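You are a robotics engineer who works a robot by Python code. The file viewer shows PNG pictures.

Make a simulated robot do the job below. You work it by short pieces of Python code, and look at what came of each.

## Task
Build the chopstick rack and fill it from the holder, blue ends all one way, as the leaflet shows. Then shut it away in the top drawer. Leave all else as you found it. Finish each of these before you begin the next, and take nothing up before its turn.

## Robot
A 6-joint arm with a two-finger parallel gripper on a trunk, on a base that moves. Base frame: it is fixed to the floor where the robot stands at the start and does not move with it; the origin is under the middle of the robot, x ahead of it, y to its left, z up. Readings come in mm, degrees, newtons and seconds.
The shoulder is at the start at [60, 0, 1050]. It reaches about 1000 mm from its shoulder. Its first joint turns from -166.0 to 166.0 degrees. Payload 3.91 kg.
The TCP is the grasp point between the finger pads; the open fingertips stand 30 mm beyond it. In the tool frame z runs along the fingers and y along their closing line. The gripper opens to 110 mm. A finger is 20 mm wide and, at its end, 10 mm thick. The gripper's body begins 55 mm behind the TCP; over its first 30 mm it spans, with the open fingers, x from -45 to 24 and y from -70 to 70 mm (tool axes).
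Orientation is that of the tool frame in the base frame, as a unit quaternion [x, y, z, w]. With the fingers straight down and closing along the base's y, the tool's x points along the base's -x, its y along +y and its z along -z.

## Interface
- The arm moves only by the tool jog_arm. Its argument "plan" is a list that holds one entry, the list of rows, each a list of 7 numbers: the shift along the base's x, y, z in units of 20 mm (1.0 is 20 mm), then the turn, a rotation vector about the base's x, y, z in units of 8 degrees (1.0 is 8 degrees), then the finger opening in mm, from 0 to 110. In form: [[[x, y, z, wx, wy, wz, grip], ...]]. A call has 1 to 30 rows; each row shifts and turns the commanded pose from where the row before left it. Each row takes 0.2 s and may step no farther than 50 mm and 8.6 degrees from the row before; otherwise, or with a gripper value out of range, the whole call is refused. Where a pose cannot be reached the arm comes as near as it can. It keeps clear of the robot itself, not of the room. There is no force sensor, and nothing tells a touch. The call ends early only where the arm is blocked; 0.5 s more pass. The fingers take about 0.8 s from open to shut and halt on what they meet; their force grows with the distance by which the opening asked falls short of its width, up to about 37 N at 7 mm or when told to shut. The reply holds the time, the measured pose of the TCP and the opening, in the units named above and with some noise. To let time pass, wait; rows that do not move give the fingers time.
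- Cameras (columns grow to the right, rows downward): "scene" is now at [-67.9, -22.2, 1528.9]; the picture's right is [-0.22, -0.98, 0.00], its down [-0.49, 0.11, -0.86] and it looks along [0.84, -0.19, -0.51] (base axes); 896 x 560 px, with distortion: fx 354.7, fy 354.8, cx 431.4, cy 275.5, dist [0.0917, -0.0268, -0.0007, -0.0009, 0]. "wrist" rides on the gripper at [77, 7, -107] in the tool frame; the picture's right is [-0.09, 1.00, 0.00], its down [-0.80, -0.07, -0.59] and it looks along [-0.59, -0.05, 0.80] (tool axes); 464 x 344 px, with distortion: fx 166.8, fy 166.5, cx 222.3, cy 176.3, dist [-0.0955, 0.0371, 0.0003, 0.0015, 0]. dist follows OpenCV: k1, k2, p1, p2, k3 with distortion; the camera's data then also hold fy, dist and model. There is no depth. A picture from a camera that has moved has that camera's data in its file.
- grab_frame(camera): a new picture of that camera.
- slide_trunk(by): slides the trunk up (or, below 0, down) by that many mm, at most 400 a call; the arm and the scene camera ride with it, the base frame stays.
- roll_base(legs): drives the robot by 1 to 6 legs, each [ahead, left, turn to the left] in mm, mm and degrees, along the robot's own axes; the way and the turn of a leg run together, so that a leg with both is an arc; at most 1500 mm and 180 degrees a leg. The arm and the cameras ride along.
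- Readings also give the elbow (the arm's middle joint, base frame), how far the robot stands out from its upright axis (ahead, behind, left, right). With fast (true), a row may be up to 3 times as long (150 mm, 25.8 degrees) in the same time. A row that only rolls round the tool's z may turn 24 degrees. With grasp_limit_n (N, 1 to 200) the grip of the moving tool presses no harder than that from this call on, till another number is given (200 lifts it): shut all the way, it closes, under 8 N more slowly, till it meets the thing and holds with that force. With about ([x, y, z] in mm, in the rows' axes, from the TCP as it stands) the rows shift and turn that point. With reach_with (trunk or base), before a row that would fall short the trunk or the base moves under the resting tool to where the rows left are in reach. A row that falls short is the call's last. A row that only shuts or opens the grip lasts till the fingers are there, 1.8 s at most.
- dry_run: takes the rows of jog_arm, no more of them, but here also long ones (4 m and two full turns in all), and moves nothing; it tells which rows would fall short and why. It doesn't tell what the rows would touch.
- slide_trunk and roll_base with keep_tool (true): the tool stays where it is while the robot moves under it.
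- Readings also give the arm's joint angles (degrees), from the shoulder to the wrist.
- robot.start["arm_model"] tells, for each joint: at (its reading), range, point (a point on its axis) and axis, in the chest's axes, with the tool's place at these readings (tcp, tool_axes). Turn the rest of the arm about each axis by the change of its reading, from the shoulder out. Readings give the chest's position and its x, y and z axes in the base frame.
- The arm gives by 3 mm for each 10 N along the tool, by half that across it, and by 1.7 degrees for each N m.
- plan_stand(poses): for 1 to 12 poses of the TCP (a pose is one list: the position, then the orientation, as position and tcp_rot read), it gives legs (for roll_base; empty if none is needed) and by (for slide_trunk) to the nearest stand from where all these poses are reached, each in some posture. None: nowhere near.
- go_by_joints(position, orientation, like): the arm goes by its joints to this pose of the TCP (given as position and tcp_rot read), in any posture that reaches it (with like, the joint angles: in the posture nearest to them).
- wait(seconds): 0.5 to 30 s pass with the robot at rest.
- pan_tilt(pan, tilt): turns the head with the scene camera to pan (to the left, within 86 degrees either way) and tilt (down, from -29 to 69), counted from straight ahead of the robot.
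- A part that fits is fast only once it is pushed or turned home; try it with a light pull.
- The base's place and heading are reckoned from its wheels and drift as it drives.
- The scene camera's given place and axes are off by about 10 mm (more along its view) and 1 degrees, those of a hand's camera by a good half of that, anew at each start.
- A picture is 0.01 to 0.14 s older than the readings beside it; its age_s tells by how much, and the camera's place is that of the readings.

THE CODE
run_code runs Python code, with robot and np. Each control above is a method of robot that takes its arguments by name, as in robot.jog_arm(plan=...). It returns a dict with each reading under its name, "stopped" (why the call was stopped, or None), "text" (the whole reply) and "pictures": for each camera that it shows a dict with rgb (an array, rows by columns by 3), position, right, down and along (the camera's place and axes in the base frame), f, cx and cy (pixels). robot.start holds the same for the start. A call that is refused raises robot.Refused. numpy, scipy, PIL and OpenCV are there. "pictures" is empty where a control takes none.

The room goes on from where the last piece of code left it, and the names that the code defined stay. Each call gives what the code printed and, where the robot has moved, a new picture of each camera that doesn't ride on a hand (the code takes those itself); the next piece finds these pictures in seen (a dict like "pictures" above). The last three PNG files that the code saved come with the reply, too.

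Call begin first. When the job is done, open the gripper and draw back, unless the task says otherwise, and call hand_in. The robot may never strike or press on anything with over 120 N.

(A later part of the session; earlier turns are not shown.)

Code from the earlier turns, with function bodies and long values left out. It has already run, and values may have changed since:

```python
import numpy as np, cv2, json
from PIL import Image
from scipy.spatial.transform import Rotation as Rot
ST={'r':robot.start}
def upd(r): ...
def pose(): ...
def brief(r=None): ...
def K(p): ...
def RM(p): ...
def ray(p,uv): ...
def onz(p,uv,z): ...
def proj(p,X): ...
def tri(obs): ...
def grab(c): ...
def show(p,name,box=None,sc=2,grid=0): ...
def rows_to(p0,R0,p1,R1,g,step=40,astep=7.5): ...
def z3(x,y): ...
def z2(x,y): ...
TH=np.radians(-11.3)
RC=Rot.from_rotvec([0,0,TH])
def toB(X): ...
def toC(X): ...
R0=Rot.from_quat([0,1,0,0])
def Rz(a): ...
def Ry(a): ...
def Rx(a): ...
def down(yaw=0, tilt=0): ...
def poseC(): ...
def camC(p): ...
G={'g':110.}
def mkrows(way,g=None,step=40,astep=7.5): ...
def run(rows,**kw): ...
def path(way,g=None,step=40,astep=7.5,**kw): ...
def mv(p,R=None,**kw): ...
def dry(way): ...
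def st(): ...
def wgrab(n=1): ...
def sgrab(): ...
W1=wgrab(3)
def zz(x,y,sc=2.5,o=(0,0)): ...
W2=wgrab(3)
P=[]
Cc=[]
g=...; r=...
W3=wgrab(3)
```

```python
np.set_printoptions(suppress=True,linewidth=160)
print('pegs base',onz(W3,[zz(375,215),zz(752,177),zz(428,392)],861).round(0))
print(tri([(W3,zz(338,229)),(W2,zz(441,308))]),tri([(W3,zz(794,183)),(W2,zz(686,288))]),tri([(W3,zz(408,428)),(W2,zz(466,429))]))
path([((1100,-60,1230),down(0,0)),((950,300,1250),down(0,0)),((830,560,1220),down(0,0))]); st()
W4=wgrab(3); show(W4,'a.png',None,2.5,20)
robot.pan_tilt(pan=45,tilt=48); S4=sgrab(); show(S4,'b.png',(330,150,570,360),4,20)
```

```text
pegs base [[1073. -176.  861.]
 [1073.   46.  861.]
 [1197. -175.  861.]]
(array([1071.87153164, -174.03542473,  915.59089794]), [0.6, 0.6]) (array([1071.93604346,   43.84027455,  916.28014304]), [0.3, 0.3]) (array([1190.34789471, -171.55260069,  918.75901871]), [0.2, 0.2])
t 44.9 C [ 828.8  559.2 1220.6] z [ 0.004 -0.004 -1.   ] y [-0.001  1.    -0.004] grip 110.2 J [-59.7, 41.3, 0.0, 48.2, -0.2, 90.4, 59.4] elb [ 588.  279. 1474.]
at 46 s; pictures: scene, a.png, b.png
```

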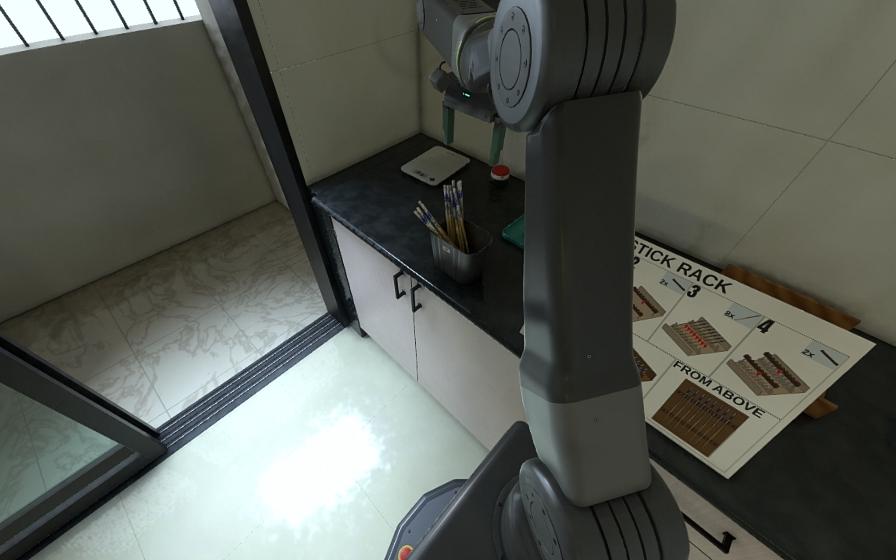

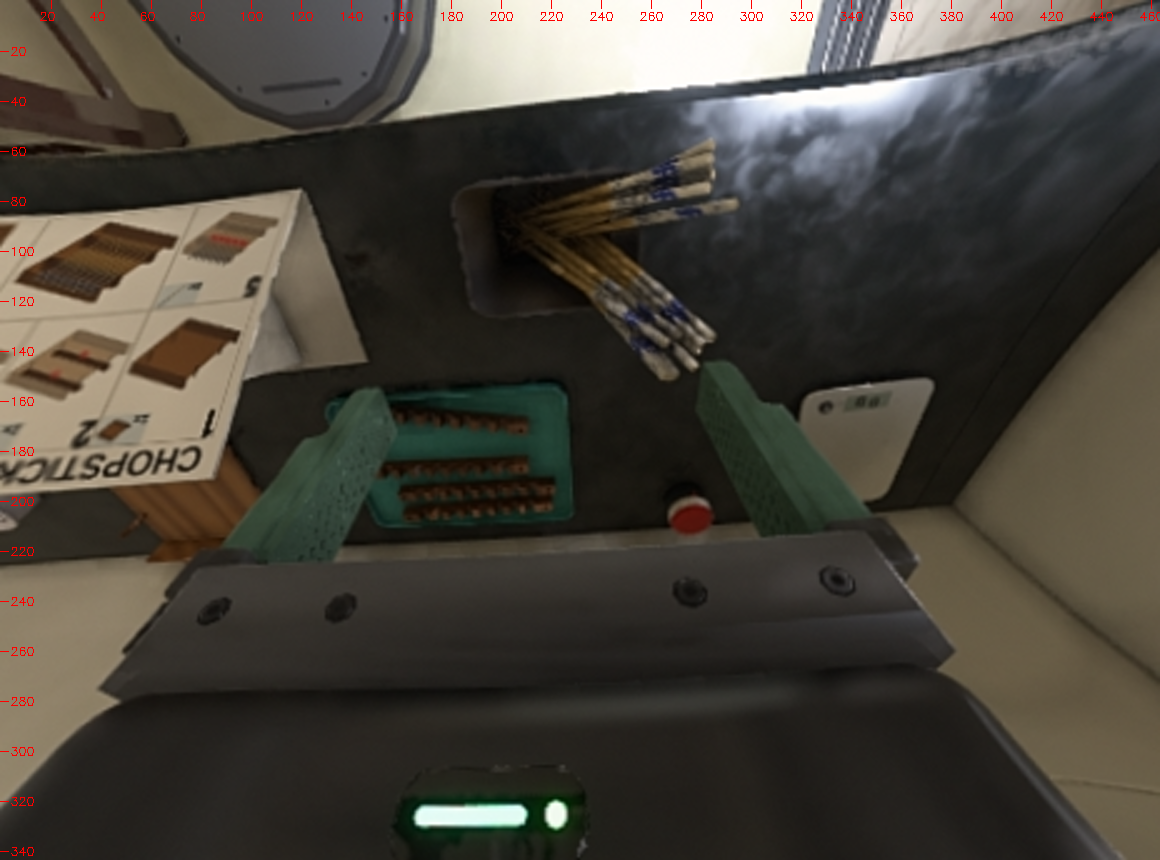

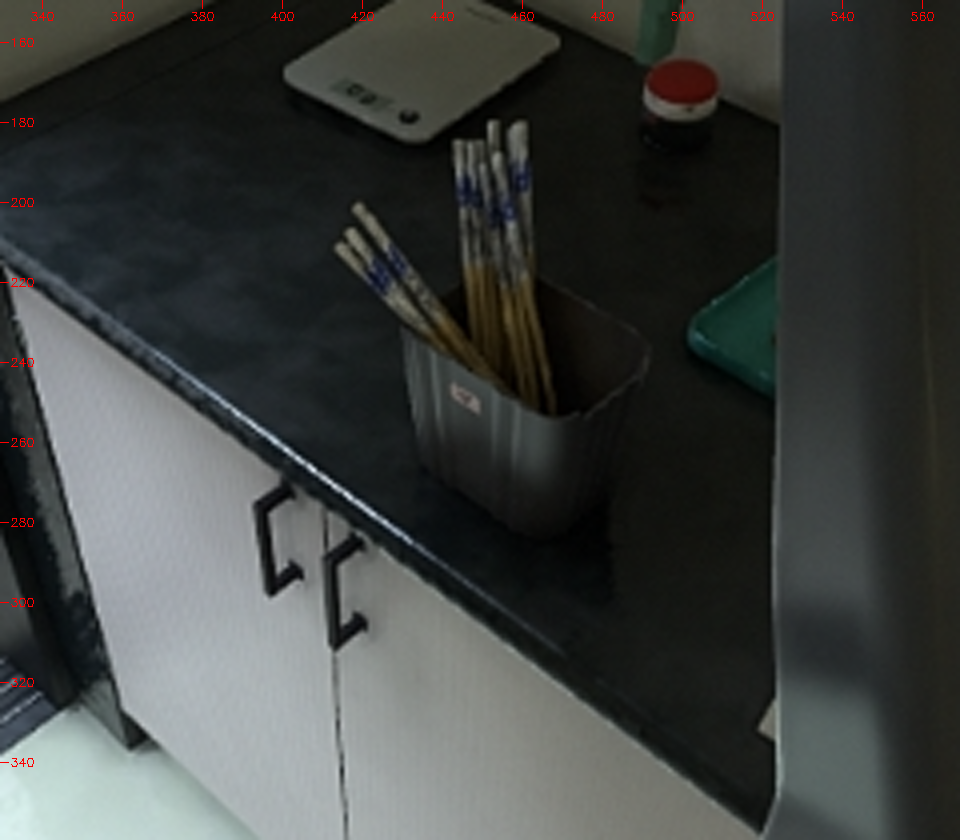

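```python
mv((850,600,1130),down(0,0)); st()
H1=wgrab(3); show(H1,'a.png',(120,0,380,200),4.5,20)
mv((830,640,1130),down(-70,0)); st()
H2=wgrab(3); show(H2,'b.png',(100,0,380,200),4.5,20)
```

```text
t 47.4 C [ 853.1  600.1 1130. ] z [-0.006  0.001 -1.   ] y [0.005 1.    0.001] grip 110.2 J [-59.6, 50.8, 0.0, 45.9, 0.3, 83.4, 59.7] elb [ 617.  329. 1428.]
t 49.8 C [ 828.8  640.8 1129.4] z [ 0.  0. -1.] y [0.939 0.343 0.   ] grip 110.2 J [-63.3, 53.9, 0.0, 40.1, -0.1, 86.0, 132.9] elb [ 607.  350. 1411.]
at 50 s; pictures: scene, a.png, b.png
```

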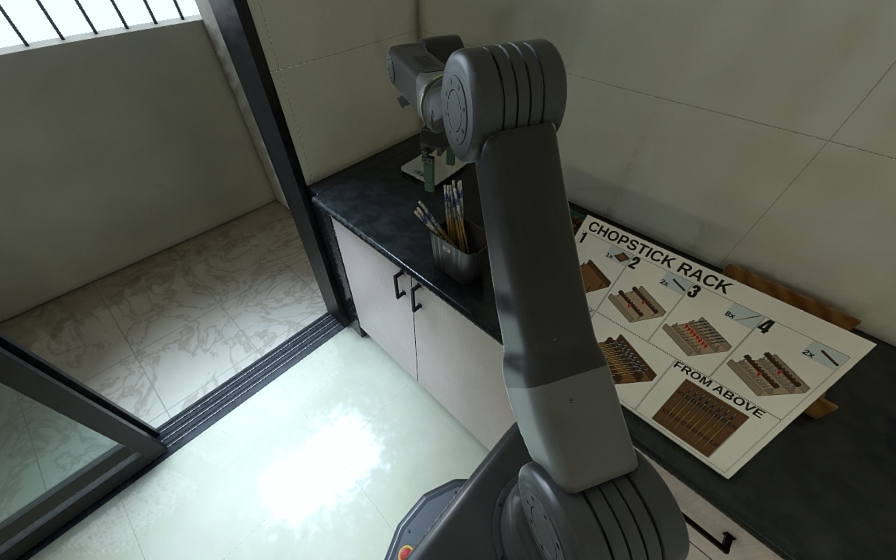

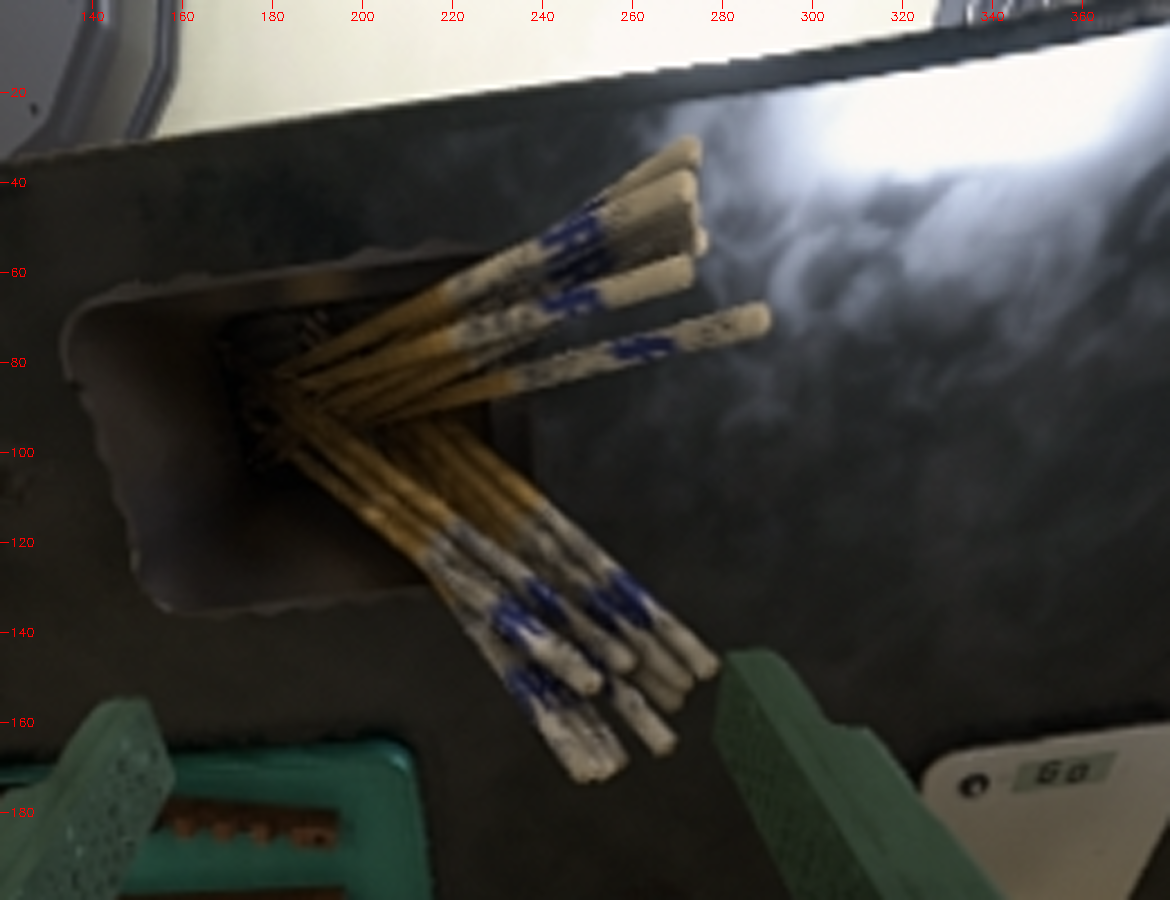

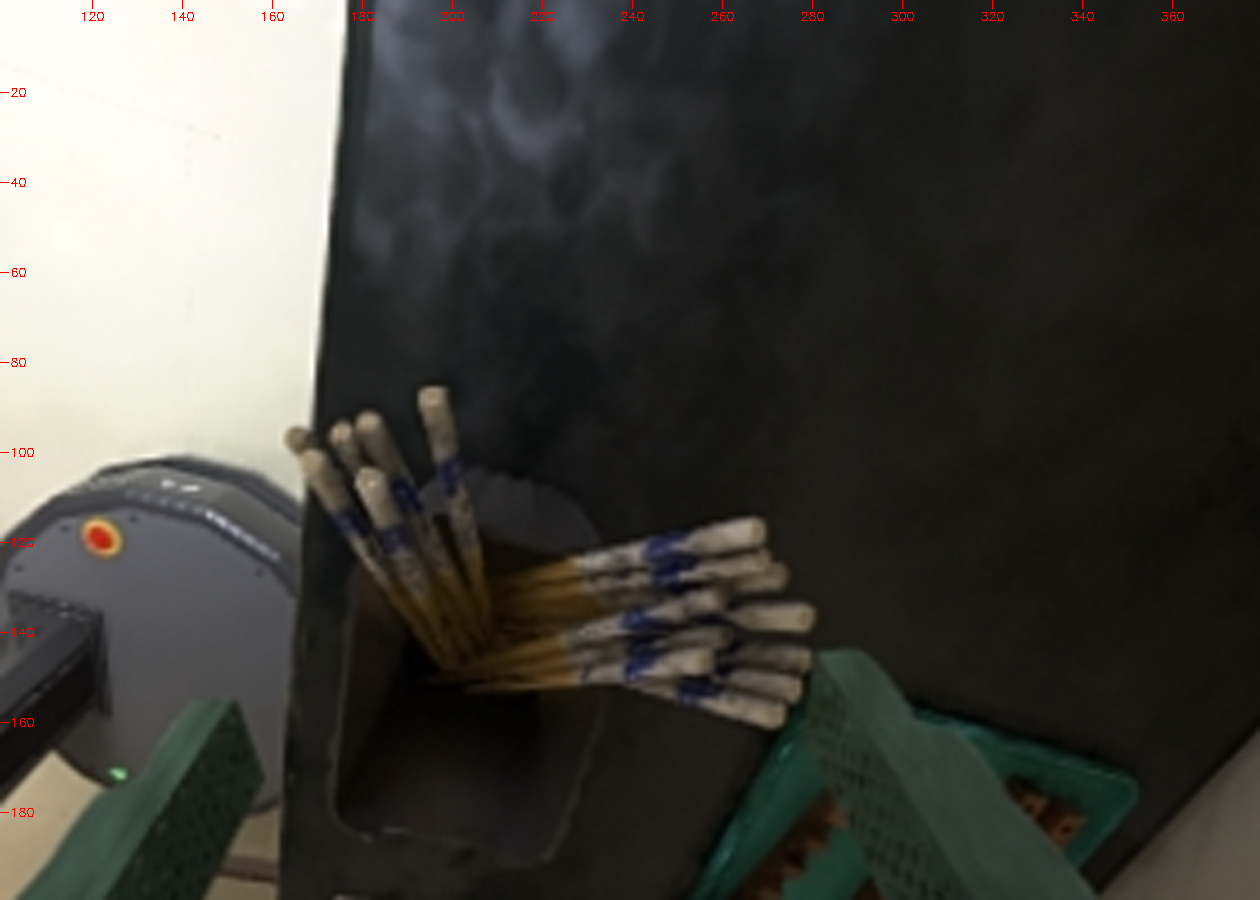

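```python
path([((800,560,1230),down(-30,0)),((760,250,1260),down(0,0))])
r=upd(robot.roll_base(legs=[[-170,0,0]])); st(); print(toC([*ST['r']['robot x, y, heading'][:2],0]))
def hand_pts(g=110):
    P=[]
    for sy in(-1,1):
        for x in(-10,10):
            P+=[(x,sy*(g/2+10),30),(x,sy*g/2,30),(x,sy*(g/2+18),-20)]
        for x in(-45,24): P+=[(x,sy*70,-55),(x,sy*100,-85),(x,sy*100,-130)]
    for dx in(-25,25):
        for dy in(-25,25):
            for dz in(-25,25): P.append((77+dx,7+dy,-107+dz))
    for a in range(0,360,45):
        for z in(-150,-205,-260): P.append((60*np.cos(np.radians(a)),60*np.sin(np.radians(a)),z))
    return np.array(P,float)
nL=np.array([-0.866,0,0.5]); oL=np.array([765,100,855.])
def clrL(p,R): return ((R.apply(hand_pts())+p-oL)@nL).min()
cal=[]
def lookpose(t,d,yaw,tilt_from_down,side=0):
    # view direction
    Rv=Rx(side)*Ry(-tilt_from_down)
    Rt=Rv*Rz(yaw)*Ry(18)*R0   # usable axis (18deg) along view dir
    v=Rv.apply([0,0,-1]); c=np.array(t,float)-v*d
    return c-Rt.apply([77,7,-107]),Rt
T=(845,100,995)
plan=[(T,260,0,50,0),(T,260,40,45,0),(T,260,85,45,0),(T,270,125,40,0),(T,260,60,30,25),(T,260,0,35,30),(T,330,0,55,0),(T,260,0,35,-30),(T,260,-45,45,0),(T,260,-85,45,0),(T,270,-125,40,0),(T,270,-60,30,-25),(T,300,0,20,0),((845,200,995),230,0,55,0),((845,0,995),230,0,55,0)]
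way=[lookpose(*a) for a in plan]
for w in way: print(w[0].round(0),round(clrL(*w)))
print(dry(way))
```

```text
t 55.5 C [ 589.9  248.3 1263.3] z [ 0.004  0.    -1.   ] y [0.003 1.    0.   ] grip 110.2 J [-42.3, 4.8, 0.0, 90.2, -0.2, 84.7, 42.0] elb [ 281.   59. 1549.]
[235.5080759   68.16836647   0.        ]
[ 768.   93. 1112.] 95
[ 775.  120. 1115.] 80
[ 757.  139. 1097.] 81
[ 739.  137. 1095.] 94
[ 800.   74. 1126.] 42
[ 801.   27. 1107.] 52
[ 701.   93. 1145.] 169
[ 801.  161. 1114.] 55
[ 767.   67. 1107.] 82
[ 747.   59. 1088.] 84
[ 730.   71. 1087.] 98
[ 785.  121. 1131.] 58
[ 823.   93. 1173.] 84
[ 782.  193. 1088.] 70
[ 782.   -7. 1088.] 70
every row is in reach
at 56 s; pictures: scene
```

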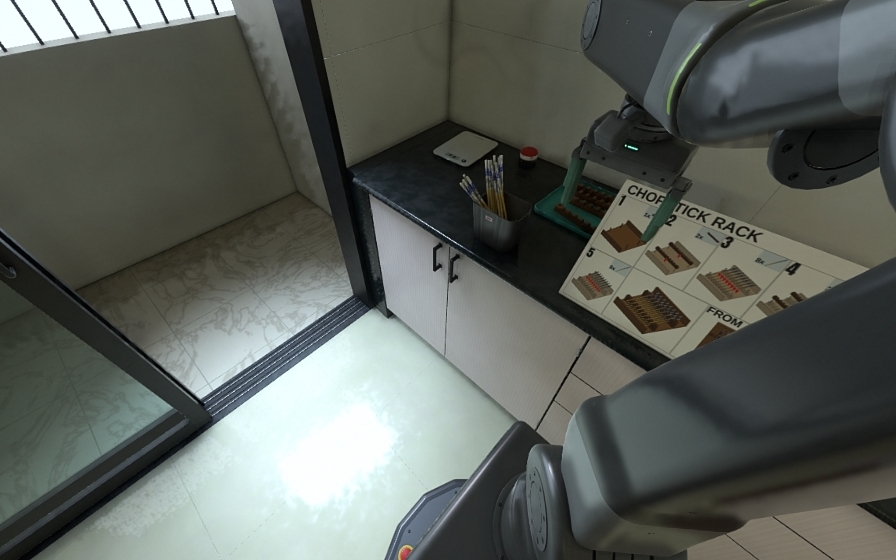

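```python
Sg=sgrab(); show(Sg,'g.png',(540,60,740,260),4.5,20)
cal=[]
for w in way:
    p,R=poseC()
    cl=min(clrL(p+(w[0]-p)*t, Rot.from_rotvec((w[1]*R.inv()).as_rotvec()*t)*R) for t in np.linspace(0,1,8))
    if cl<30: print('skip',cl); continue
    r=path([w]); upd(robot.wait(seconds=0.5))
    cal.append(wgrab(3)); print(ST['r']['joint angles'])
im=np.vstack([np.hstack([cal[min(i*4+j,len(cal)-1)]['rgb'][:240] for j in range(4)]) for i in range(4)])
Image.fromarray(im).save('a.png')
```

```text
[-13.7, 20.7, 0.0, 109.2, -20.4, 19.9, 30.5]
[-20.8, 22.7, 0.0, 109.5, -46.0, 30.1, 21.9]
[-22.3, 25.5, 0.0, 119.8, -91.3, 32.0, 25.3]
[-16.6, 23.9, 0.0, 126.4, -120.3, 31.3, 9.3]
[-5.9, 24.9, 0.0, 91.3, 9.0, 43.3, -51.9]
[10.5, 30.8, 0.0, 84.2, 38.0, 58.1, -24.7]
[-16.2, 8.5, 0.0, 121.5, -34.5, 16.8, 45.8]
[-29.3, 34.1, 0.0, 92.1, -40.4, 59.2, 47.4]
[-2.3, 20.6, 0.0, 102.0, 26.0, 27.5, 21.7]
[7.4, 21.1, 0.0, 106.4, 65.2, 25.7, 15.5]
[9.7, 19.6, 0.0, 112.5, 90.8, 22.4, 28.2]
[-19.6, 24.2, 0.0, 96.7, -19.8, 44.3, 83.3]
[-10.6, 31.2, 0.0, 72.4, -0.7, 74.3, 10.3]
[-21.5, 26.7, 0.0, 114.6, -75.8, 12.8, 92.2]
[1.1, 24.4, 0.0, 106.3, 4.8, 12.3, -5.9]
at 95 s; pictures: scene, g.png, a.png
```

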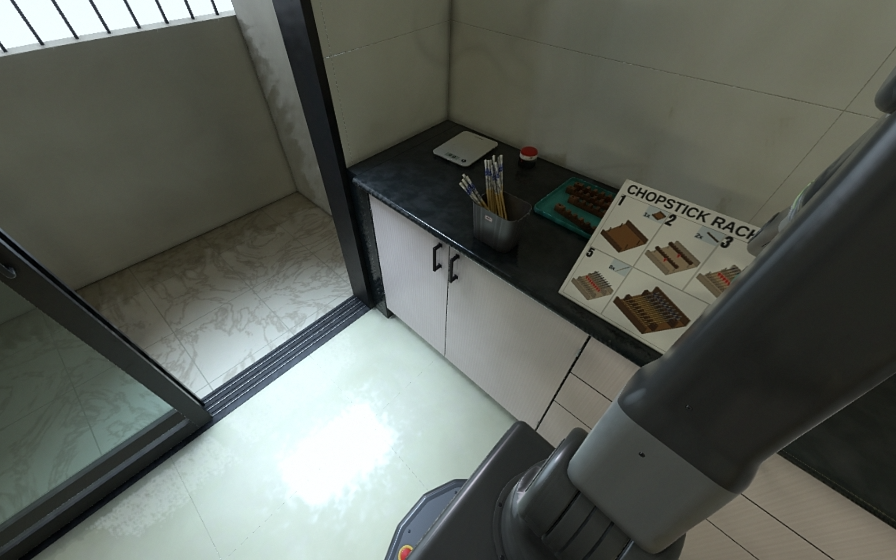

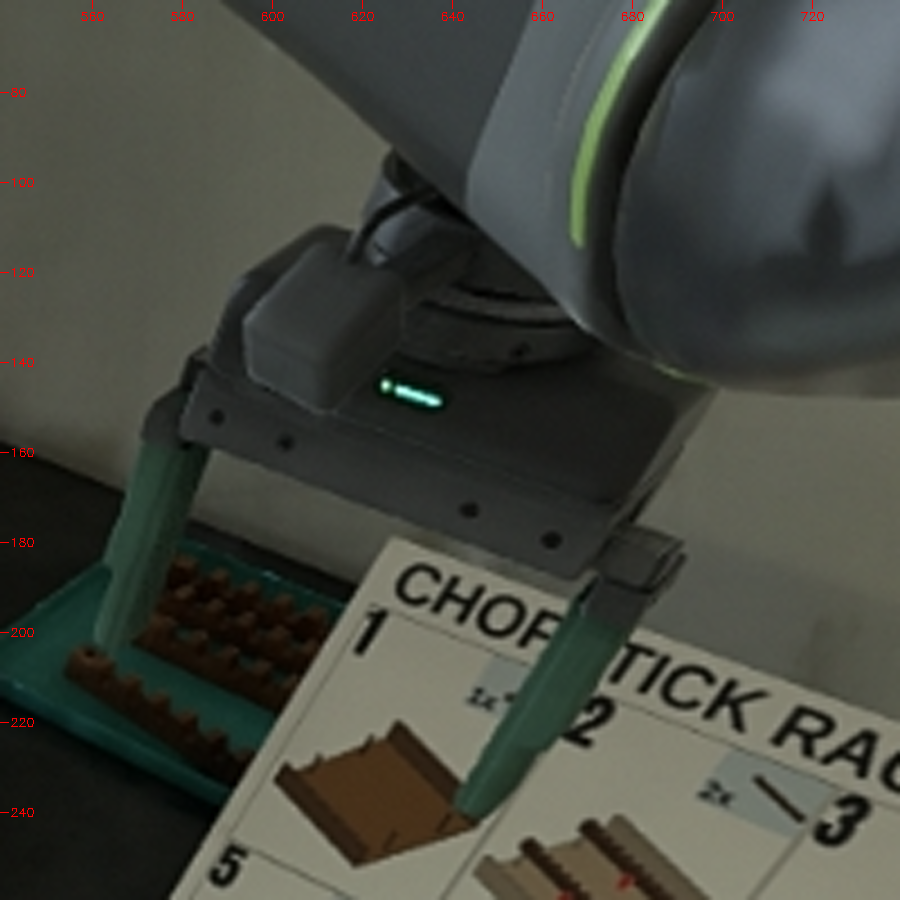

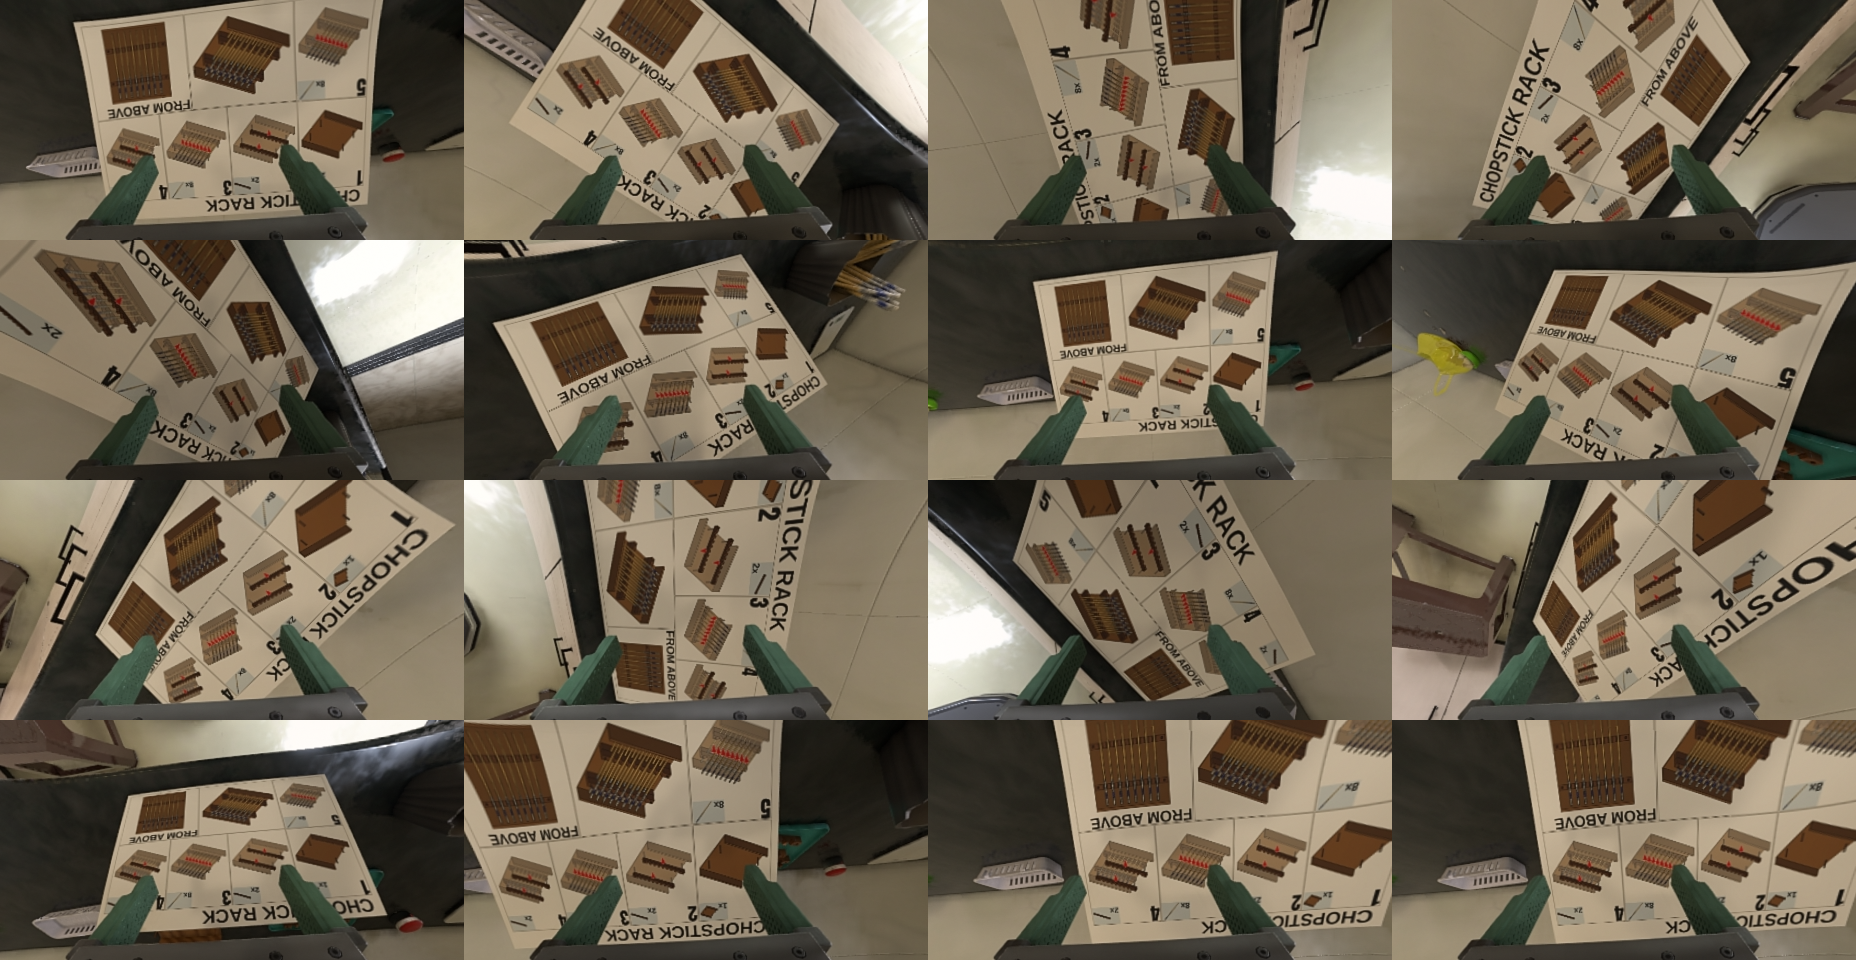

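```python
from scipy.optimize import least_squares
# nominal mount from data
Ms=[];ts=[]
for c in cal:
    p,R=c['tcp']; Ms.append(R.inv()*Rot.from_matrix(RM(c).T)); ts.append(R.inv().apply(c['position']-p))
Mn=Rot.from_quat([m.as_quat() for m in Ms]).mean(); tn=np.mean(ts,0)
print('nominal',tn,np.std(ts,0),Mn.as_matrix().T, [round(np.degrees((m*Mn.inv()).magnitude()),2) for m in Ms])
mask=np.full((344,464),255,np.uint8)
cv2.fillPoly(mask,[np.array([(0,344),(0,270),(35,270),(70,215),(115,170),(138,150),(160,150),(165,175),(140,220),(298,210),(274,165),(276,140),(298,140),(320,158),(372,215),(390,262),(464,262),(464,344)])],0)
HE={'x':np.zeros(6)}
def fix(c,x=None):
    x=HE['x'] if x is None else x
    q=dict(c); Rc=Rot.from_matrix(RM(c).T)
    Rt=Rc*Mn.inv(); pt=np.array(c['position'])-Rt.apply(tn)
    Rc2=Rc*Rot.from_rotvec(np.radians(x[3:6]))
    q['position']=pt+Rt.apply(tn+x[:3]); m=Rc2.as_matrix(); q['right'],q['down'],q['along']=m[:,0],m[:,1],m[:,2]
    q['tcp']=(pt,Rt); q['raw']=c
    return q
def planeXY(pl):
    Rp=Rz(pl[1])*Ry(30+pl[2]); 
    n=Rp.apply([-1,0,0]); ex=Rp.apply([0,-1,0]); ey=Rp.apply([0,0,-1]); o=np.array([840,100,985.])+n*pl[0]
    return o,ex,ey,n
SC=1.5
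gx,gy=np.meshgrid((np.arange(690)-345)/SC,(np.arange(500)-250)/SC)
def rect(c,pl):
    o,ex,ey,n=planeXY(pl); X=o+gx[...,None]*ex+gy[...,None]*ey
    uv=proj(c,X.reshape(-1,3)).reshape(500,690,2).astype(np.float32)
    im=cv2.remap(c['rgb'],uv[...,0],uv[...,1],cv2.INTER_CUBIC); m=cv2.remap(mask,uv[...,0],uv[...,1],cv2.INTER_NEAREST)
    zc=((X-c['position'])@c['along']); m[zc<30]=0
    return im,m,uv
def match(x,pl,sr=16,ref=None):
    Rr=[rect(fix(c,x),pl) for c in cal]
    gr=[cv2.GaussianBlur(cv2.cvtColor(r[0],cv2.COLOR_RGB2GRAY),(0,0),1.5).astype(np.float32) for r in Rr]
    if ref is None: refim,refm=gr[6],Rr[6][1]
    else: refim,refm=ref
    mm=cv2.erode(refm,np.ones((41,41),np.uint8)); mm[:50]=0;mm[-55:]=0;mm[:,:55]=0;mm[:,-55:]=0
    F=cv2.goodFeaturesToTrack(refim,150,0.03,20,mask=mm,blockSize=11).reshape(-1,2).astype(int)
    obs=[];h=18
    for i,(g,r) in enumerate(zip(gr,Rr)):
        for j,(fx,fy) in enumerate(F):
            if r[1][fy-h-4:fy+h+5,fx-h-4:fx+h+5].min()==0: continue
            t=refim[fy-h:fy+h+1,fx-h:fx+h+1]; s=g[fy-h-sr:fy+h+sr+1,fx-h-sr:fx+h+sr+1]
            res=cv2.matchTemplate(s,t,cv2.TM_CCOEFF_NORMED); _,mx,_,(a,b)=cv2.minMaxLoc(res)
            if mx<0.88 or a in(0,2*sr) or b in(0,2*sr): continue
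            da=0.5*(res[b,a-1]-res[b,a+1])/(res[b,a-1]-2*res[b,a]+res[b,a+1]); db=0.5*(res[b-1,a]-res[b+1,a])/(res[b-1,a]-2*res[b,a]+res[b+1,a])
            px,py=fx+a+da-sr,fy+b+db-sr
            uv=cv2.getRectSubPix(r[2][...,0].copy(),(1,1),(float(px),float(py)))[0,0],cv2.getRectSubPix(r[2][...,1].copy(),(1,1),(float(px),float(py)))[0,0]
            obs.append((i,j,uv[0],uv[1]))
    return F,np.array(obs),Rr,gr
def solve(F,obs,x,pl,perview=0):
    I=obs[:,0].astype(int);J=obs[:,1].astype(int);n=len(cal)
    def res(v):
        x=v[:6];o,ex,ey,nn=planeXY(v[6:9]); XY=np.zeros((len(obs),2)); w=np.zeros(len(obs))
        for i,c in enumerate(cal):
            k=I==i
            if not k.any(): continue
            q=fix(c,x)
            if perview:
                e=v[9+6*i:15+6*i]; q['position']=q['position']+e[:3]; Re=Rot.from_rotvec(np.radians(e[3:]))
                for kk in('right','down','along'): q[kk]=Re.apply(q[kk])
            d=ray(q,obs[k,2:]); s=((o-q['position'])@nn)/(d@nn); X=q['position']+d*s[:,None]-o
            XY[k]=np.c_[X@ex,X@ey]; w[k]=167/s*np.abs(d@nn)**0.5
        W=np.bincount(J,w**2,len(F))+1e-9
        m=np.c_[np.bincount(J,XY[:,0]*w**2,len(F))/W,np.bincount(J,XY[:,1]*w**2,len(F))/W]
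        r=((XY-m[J])*w[:,None]).ravel()
        if perview: r=np.r_[r,(v[9:].reshape(-1,6)/np.array([.5,.5,.5,.1,.1,.1])).ravel()*perview]
        return r
    v0=np.r_[x,pl,np.zeros(6*n if perview else 0)]
    s=least_squares(res,v0,loss='soft_l1',f_scale=0.5)
    r=res(s.x)[:2*len(obs)]; print('n',len(obs),'rms0',np.sqrt(np.mean(res(v0)**2)).round(3),'rms',np.sqrt(np.mean(r**2)).round(3),'med',np.median(np.abs(r)).round(3),s.x[:9].round(2))
    return s.x
x=np.zeros(6);pl=np.zeros(3)
for it in range(3):
    F,obs,Rr,gr=match(x,pl,16 if it==0 else 8); v=solve(F,obs,x,pl); x,pl=v[:6],v[6:9]
v=solve(F,obs,x,pl,perview=0.5); print(v[9:].reshape(-1,6).round(2))
acc=np.sum([r[0]*(r[1][...,None]/255.) for r in Rr],0)/(np.sum([r[1]/255. for r in Rr],0)[...,None]+1e-6)
show(acc.astype(np.uint8),'a.png',None,2)
```

```text
nominal [  77.84144642    7.04590173 -106.33112505] [0.81934883 1.20648468 0.98795866] [[-0.08810054  0.99611145  0.00052163]
 [-0.80086101 -0.07052031 -0.59468355]
 [-0.59233431 -0.0528097   0.8039597 ]] [np.float64(0.09), np.float64(0.21), np.float64(0.08), np.float64(0.22), np.float64(0.19), np.float64(0.18), np.float64(0.07), np.float64(0.13), np.float64(0.09), np.float64(0.23), np.float64(0.03), np.float64(0.16), np.float64(0.12), np.float64(0.08), np.float64(0.19)]
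n 938 rms0 2.025 rms 0.624 med 0.257 [-0.67  4.53 10.   -0.6   0.38  0.21 -2.92  0.16 -0.29]
n 986 rms0 0.352 rms 0.345 med 0.223 [-0.96  4.42  9.91 -0.57  0.41  0.22 -2.96  0.27 -0.26]
n 963 rms0 0.341 rms 0.342 med 0.217 [-1.03  4.39  9.9  -0.56  0.42  0.23 -2.94  0.26 -0.23]
n 963 rms0 0.334 rms 0.125 med 0.04 [-2.2   4.49  9.12 -0.29  0.45 -0.01 -2.95  0.36  0.03]
[[-0.51 -0.07 -0.07 -0.04  0.05 -0.02]
 [-0.1   0.19  0.05  0.02 -0.01 -0.02]
 [ 0.03 -0.33  0.06 -0.   -0.02 -0.09]
 [ 0.18  0.11 -0.08 -0.04 -0.03  0.06]
 [ 0.55  0.07 -0.16  0.06 -0.04 -0.  ]
 [-0.6   1.06 -0.03  0.11  0.05 -0.03]
 [ 0.54  0.09  0.18 -0.01 -0.16  0.02]
 [-0.05  0.13 -0.37  0.01  0.05  0.04]
 [-0.28 -0.09  0.63 -0.    0.01  0.  ]
 [ 0.69  0.05 -0.33  0.02 -0.03  0.01]
 [-0.45 -0.62  0.15 -0.01  0.02 -0.06]
 [-0.31  0.56  0.03  0.05  0.02  0.04]
 [ 0.55 -0.2  -0.03  0.02 -0.04  0.  ]
 [-0.16 -0.14 -0.16 -0.02  0.06  0.  ]
 [ 0.19 -0.38  0.26 -0.1  -0.04 -0.02]]
at 95 s; pictures: a.png
```

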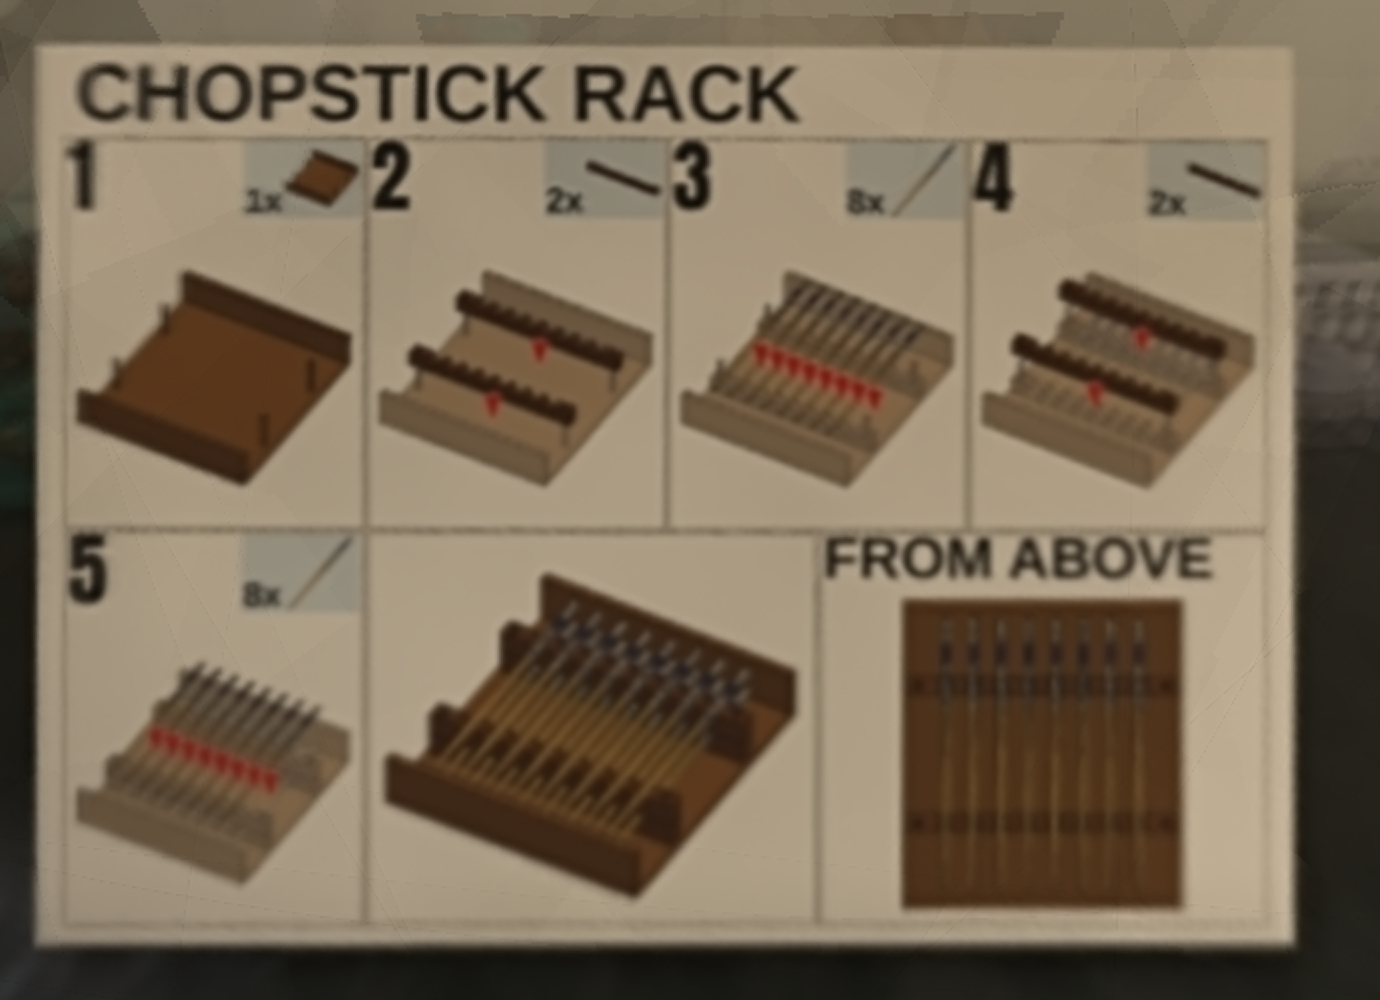

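```python
x1=x.copy(); x2=v[:6].copy()
cal0=cal
def fromtcp(c):
    p,R=c['tcp']; q=dict(c); m=(R*Mn).as_matrix(); q['position']=p+R.apply(tn); q['right'],q['down'],q['along']=m[:,0],m[:,1],m[:,2]; return q
cal=[fromtcp(c) for c in cal0]; vv=solve(F,obs,x,pl)
def mixed(c,a):
    f=fromtcp(c); q=dict(c); q['position']=a*f['position']+(1-a)*c['position']
    m=Rot.from_matrix([RM(f).T,RM(c).T]).mean([a,1-a]).as_matrix(); q['right'],q['down'],q['along']=m[:,0],m[:,1],m[:,2]; return q
cal=[mixed(c,0.3) for c in cal0]; vv=solve(F,obs,x,pl)
cal=cal0
print(np.array(ts).round(1))
def toolcam(x):
    c=dict(cal[0]); m=(Mn*Rot.from_rotvec(np.radians(x[3:6]))).as_matrix(); c['position']=tn+x[:3]; c['right'],c['down'],c['along']=m[:,0],m[:,1],m[:,2]; return c
tips=[(sx,sy*yy,30) for sy in(-1,1) for sx in(-10,10) for yy in(55,65)]
im=cal[2]['rgb']; box=(110,125,340,235); sc=6
a=cv2.resize(im[box[1]:box[3],box[0]:box[2]],None,fx=sc,fy=sc,interpolation=cv2.INTER_CUBIC)
for xx,col in((np.zeros(6),(255,0,0)),(x1,(255,255,0)),(x2,(0,255,255))):
    for u_ in proj(toolcam(xx),tips): cv2.circle(a,(int((u_[0]-box[0]+.5)*sc),int((u_[1]-box[1]+.5)*sc)),3,col,-1)
Image.fromarray(a).save('a.png')
```

```text
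n 963 rms0 0.425 rms 0.325 med 0.19 [-3.43  4.63  9.69 -0.2   0.28  0.05 -3.35  0.35  0.13]
n 963 rms0 0.273 rms 0.262 med 0.146 [-1.8   4.47  9.84 -0.45  0.38  0.18 -3.04  0.26 -0.1 ]
[[  77.3    7.5 -106.9]
 [  77.4    7.5 -106.7]
 [  77.7    7.8 -108.1]
 [  77.     6.6 -107.3]
 [  77.4    8.6 -106.2]
 [  77.6    5.6 -106. ]
 [  78.9    7.4 -105.4]
 [  76.1    7.9 -106.5]
 [  77.8    7.1 -105.4]
 [  77.5    4.9 -108.5]
 [  78.9    4.5 -105.3]
 [  77.8    6.6 -105.7]
 [  79.4    7.  -105.4]
 [  77.9    8.2 -106.5]
 [  78.8    8.6 -105.2]]
at 95 s; pictures: a.png
```

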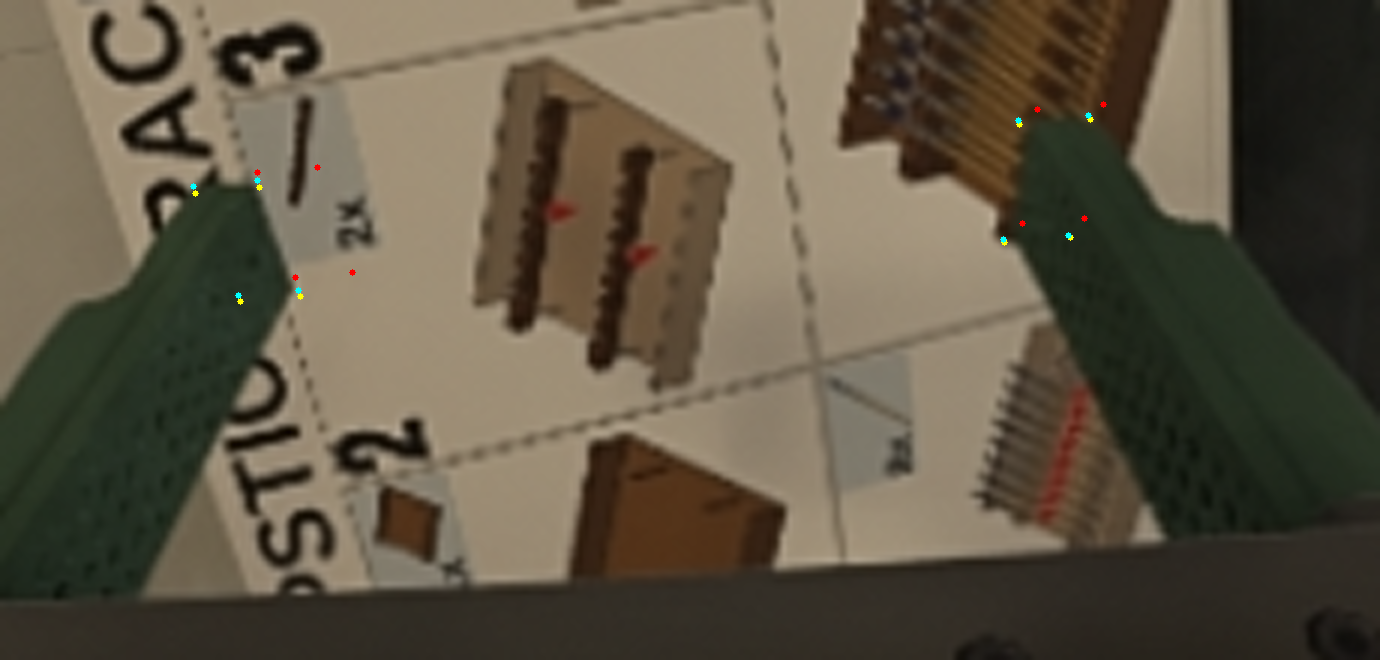

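```python
for a_ in (0.4,0.5,0.6,0.7):
    cal=[mixed(c,a_) for c in cal0]; vv=solve(F,obs,x,pl)
cal=[mixed(c,0.5) for c in cal0]; vv=solve(F,obs,x,pl); v2=solve(F,obs,vv[:6],vv[6:9],perview=0.3)
HE['x']=(vv[:6]+v2[:6])/2; print(HE['x'])
def W(n=3):
    c=wgrab(n); return fix(mixed(c,0.5))
TC=toolcam(HE['x'])
path([((700,0,1200),down(0,20)),((700,0,1260),down(0,0))])
r=upd(robot.roll_base(legs=[[178,0,0]])); print(r['text']); st(); print(toC([*ST['r']['robot x, y, heading'][:2],0]))
```

```text
n 963 rms0 0.269 rms 0.247 med 0.137 [-2.03  4.49  9.83 -0.41  0.36  0.16 -3.09  0.27 -0.06]
n 963 rms0 0.275 rms 0.241 med 0.13 [-2.25  4.5   9.82 -0.38  0.35  0.15 -3.14  0.28 -0.02]
n 963 rms0 0.292 rms 0.243 med 0.137 [-2.47  4.51  9.82 -0.35  0.34  0.13 -3.2   0.29  0.02]
n 963 rms0 0.317 rms 0.253 med 0.145 [-2.69  4.53  9.81 -0.32  0.33  0.11 -3.25  0.31  0.05]
n 963 rms0 0.275 rms 0.241 med 0.13 [-2.25  4.5   9.82 -0.38  0.35  0.15 -3.14  0.28 -0.02]
n 963 rms0 0.235 rms 0.122 med 0.037 [-2.46  4.34  8.73 -0.27  0.47 -0.11 -3.16  0.41  0.06]
[-2.35165138  4.4194734   9.27810594 -0.32371223  0.41288415  0.01964774]
time: 99.5
position: [858.6, -174.4, 1258.8]
tcp_rot: [0.102, 0.995, -0.001, -0.002]
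grip_width: 110.2
joint angles: [-0.1, 13.8, 0.0, 81.5, -0.2, 84.8, -0.1]
elbow: [525.7, -37.6, 1547.4]
trunk travel left (down, up): [-532.0, 8.0]
robot x, y, heading: [414.8, -12.9, -12.0]
stands out: [514.0, 280.0, 280.0, 280.0]
chest position: [415.2, -13.2, 1117.1]
chest axes: [[0.9786, -0.2059, -0.0008], [0.2059, 0.9786, 0.0001], [0.0008, -0.0002, 1.0]]
head pan, tilt: [44.9, 47.9]
t 99.5 C [ 876.1   -2.8 1258.8] z [-0.004 -0.002 -1.   ] y [ 0.007  1.    -0.002] grip 110.2 J [-0.1, 13.8, 0.0, 81.5, -0.2, 84.8, -0.1] elb [ 523.   66. 1547.]
[409.28666563  68.62853154   0.        ]
at 100 s; pictures: scene
```

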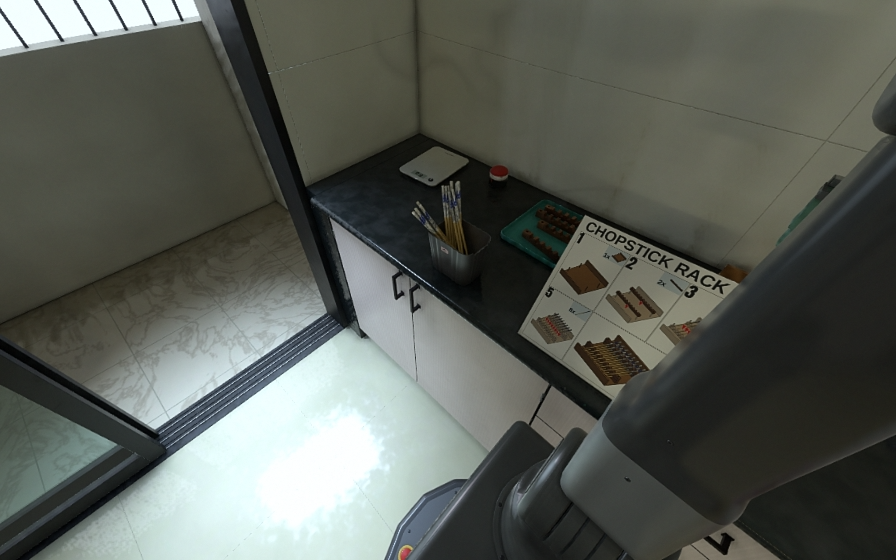

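```python
AM=robot.start['arm_model']
AMat=np.array(AM['at']);AMp=np.array(AM['point']);AMa=np.array(AM['axis']);AMr=np.array(AM['range'])
def chestC():
    r=ST['r']; return toC(r['chest position']), RC.inv()*Rot.from_matrix(np.array(r['chest axes']).T)
def fk(J,ch=None):
    R=np.eye(3);t=np.zeros(3);fr=[]
    for i in range(7):
        if np.linalg.norm(AMa[i])>0.5:
            Ri=cv2.Rodrigues(AMa[i]/np.linalg.norm(AMa[i])*np.radians(J[i]-AMat[i]))[0]
            t=R@(AMp[i]-Ri@AMp[i])+t; R=R@Ri
        fr.append((R,t))
    cp,cR=ch or chestC(); cM=cR.as_matrix()
    f=lambda i,X: cM@(fr[i][0]@np.array(X)+fr[i][1])+cp
    a4=AMa[4]/np.linalg.norm(AMa[4]); wf=AMp[4]+a4*((AMp[5]-AMp[4])@a4); ef=AMp[4]+a4*((AMp[3]-AMp[4])@a4)
    return dict(p=f(6,AM['tcp']),R=cM@R@np.array(AM['tool_axes']).T,sh=f(1,AMp[1]),el=f(3,AMp[3]),ef=f(3,ef),wf=f(4,wf),w=f(4,AMp[5]))
idx=[0,1,3,4,5,6]
def ik(p,R,J0=None,ch=None):
    J0=np.array(ST['r']['joint angles'] if J0 is None else J0,float); ch=ch or chestC(); Rm=R.as_matrix()
    def res(q):
        J=np.zeros(7);J[idx]=q; k=fk(J,ch)
        return np.r_[k['p']-p,200*cv2.Rodrigues(k['R']@Rm.T)[0].ravel()]
    lo,hi=AMr[idx,0].copy(),AMr[idx,1].copy()
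    s=least_squares(res,np.clip(J0[idx],lo+.01,hi-.01),bounds=(lo,hi),max_nfev=60)
    J=np.zeros(7);J[idx]=s.x; return J,np.linalg.norm(s.fun)
LT=np.array([[916,v_,1113] for v_ in np.linspace(-112,312,22)]+[[765+151*t,v_,855+258*t] for t in np.linspace(0,1,12) for v_ in np.linspace(-112,312,12)])
def segd(P,a,b):
    t=np.clip((P-a)@(b-a)/((b-a)@(b-a)),0,1); return np.linalg.norm(P-a-t[:,None]*(b-a),axis=1).min()
def armclr(J,ch=None):
    k=fk(J,ch); tz=k['R'][:,2]
    return min(segd(LT,k['ef'],k['wf']),segd(LT,k['wf'],k['w']),segd(LT,k['w'],k['p']-tz*100),segd(LT,k['sh'],k['el']))
k=fk(ST['r']['joint angles']); print({a:b.round(1) for a,b in k.items()},poseC()[0])
def chk(p,R,J0=None,ch=None):
    J,e=ik(np.array(p,float),R,J0,ch); return J.round(0).tolist(),round(e,1),round(armclr(J,ch))
for name,p,R in [('nearbar',(1072,-65,892),down(90)),('nearbar',(1072,-65,892),down(-90)),('farbar',(1192,-65,892),down(90)),('bar1',(1035,390,892),down(100)),('bar2',(1120,380,892),down(90)),('bar3',(1165,410,892),down(90)),('bar4',(1205,410,892),down(90)),
   ('chopfar',(1225,-150,900),down(0)),('chopfar',(1225,-150,900),down(0,15)),('chopnear',(1040,20,900),down(180)),('chopnear',(1040,20,900),down(180,20))]:
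    print(name,p,chk(p,R))
```

```text
{'p': array([ 875.9,   -1.6, 1258.9]), 'R': array([[-1.,  0., -0.],
       [ 0.,  1., -0.],
       [ 0., -0., -1.]]), 'sh': array([ 468.9,   67.7, 1117.3]), 'el': array([ 523. ,   67.1, 1546.7]), 'ef': array([ 518.4,   67.2, 1496.9]), 'wf': array([ 876.8,   64.2, 1463.7]), 'w': array([ 876.3,   -0.9, 1463.9])} [ 876.12875338   -2.779837   1258.8       ]
nearbar (1072, -65, 892) ([6.0, 63.0, 0.0, 65.0, -0.0, 52.0, -96.0], np.float64(0.0), 88)
nearbar (1072, -65, 892) ([6.0, 63.0, 0.0, 65.0, -0.0, 52.0, 84.0], np.float64(0.0), 88)
farbar (1192, -65, 892) ([5.0, 77.0, 0.0, 32.0, -0.0, 71.0, -95.0], np.float64(0.0), 77)
bar1 (1035, 390, 892) ([-36.0, 66.0, 0.0, 57.0, -0.0, 57.0, -65.0], np.float64(0.0), 88)
bar2 (1120, 380, 892) ([-31.0, 75.0, 0.0, 36.0, -0.0, 68.0, -59.0], np.float64(0.0), 65)
bar3 (1165, 410, 892) ([-32.0, 85.0, 0.0, 13.0, -0.0, 81.0, -59.0], np.float64(0.0), 32)
bar4 (1205, 410, 892) ([-30.0, 91.0, 0.0, 2.0, -0.0, 84.0, -60.0], np.float64(14.8), 10)
chopfar (1225, -150, 900) ([11.0, 88.0, 0.0, 6.0, -0.0, 86.0, -11.0], np.float64(0.0), 17)
chopfar (1225, -150, 900) ([12.0, 77.0, 0.0, 31.0, 4.0, 57.0, -14.0], np.float64(0.0), 76)
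chopnear (1040, 20, 900) ([-0.0, 58.0, 0.0, 74.0, 6.0, 48.0, 172.0], np.float64(20.7), 81)
chopnear (1040, 20, 900) ([-0.0, 66.0, 0.0, 58.0, 4.0, 75.0, 172.0], np.float64(28.1), 95)
at 100 s; pictures: none, as the robot has not moved
```

```python
k=fk([-42.3, 4.8, 0.0, 90.2, -0.2, 84.7, 42.0],(np.array([235.5,68.2,1117]),Rz(-0.4)))
im=Sg['rgb'].copy()
def circ(im,cam,c,ax,r,col):
    ax=ax/np.linalg.norm(ax); e1=np.cross(ax,[0.3,0.1,1]); e1/=np.linalg.norm(e1); e2=np.cross(ax,e1)
    P=np.array([c+r*(np.cos(t)*e1+np.sin(t)*e2) for t in np.linspace(0,6.3,60)])
    cv2.polylines(im,[proj(cam,P).round().astype(np.int32)],True,col,1)
for t in (0.4,0.55,0.7,0.85,1): circ(im,Sg,k['ef']+(k['wf']-k['ef'])*t,k['wf']-k['ef'],50,(255,0,0))
for z in (0,50,100): circ(im,Sg,k['w']+k['R'][:,2]*z,k['R'][:,2],45,(255,255,0))
show(im,'a.png',(500,0,896,280),3)
```

```text
at 100 s; pictures: a.png
```

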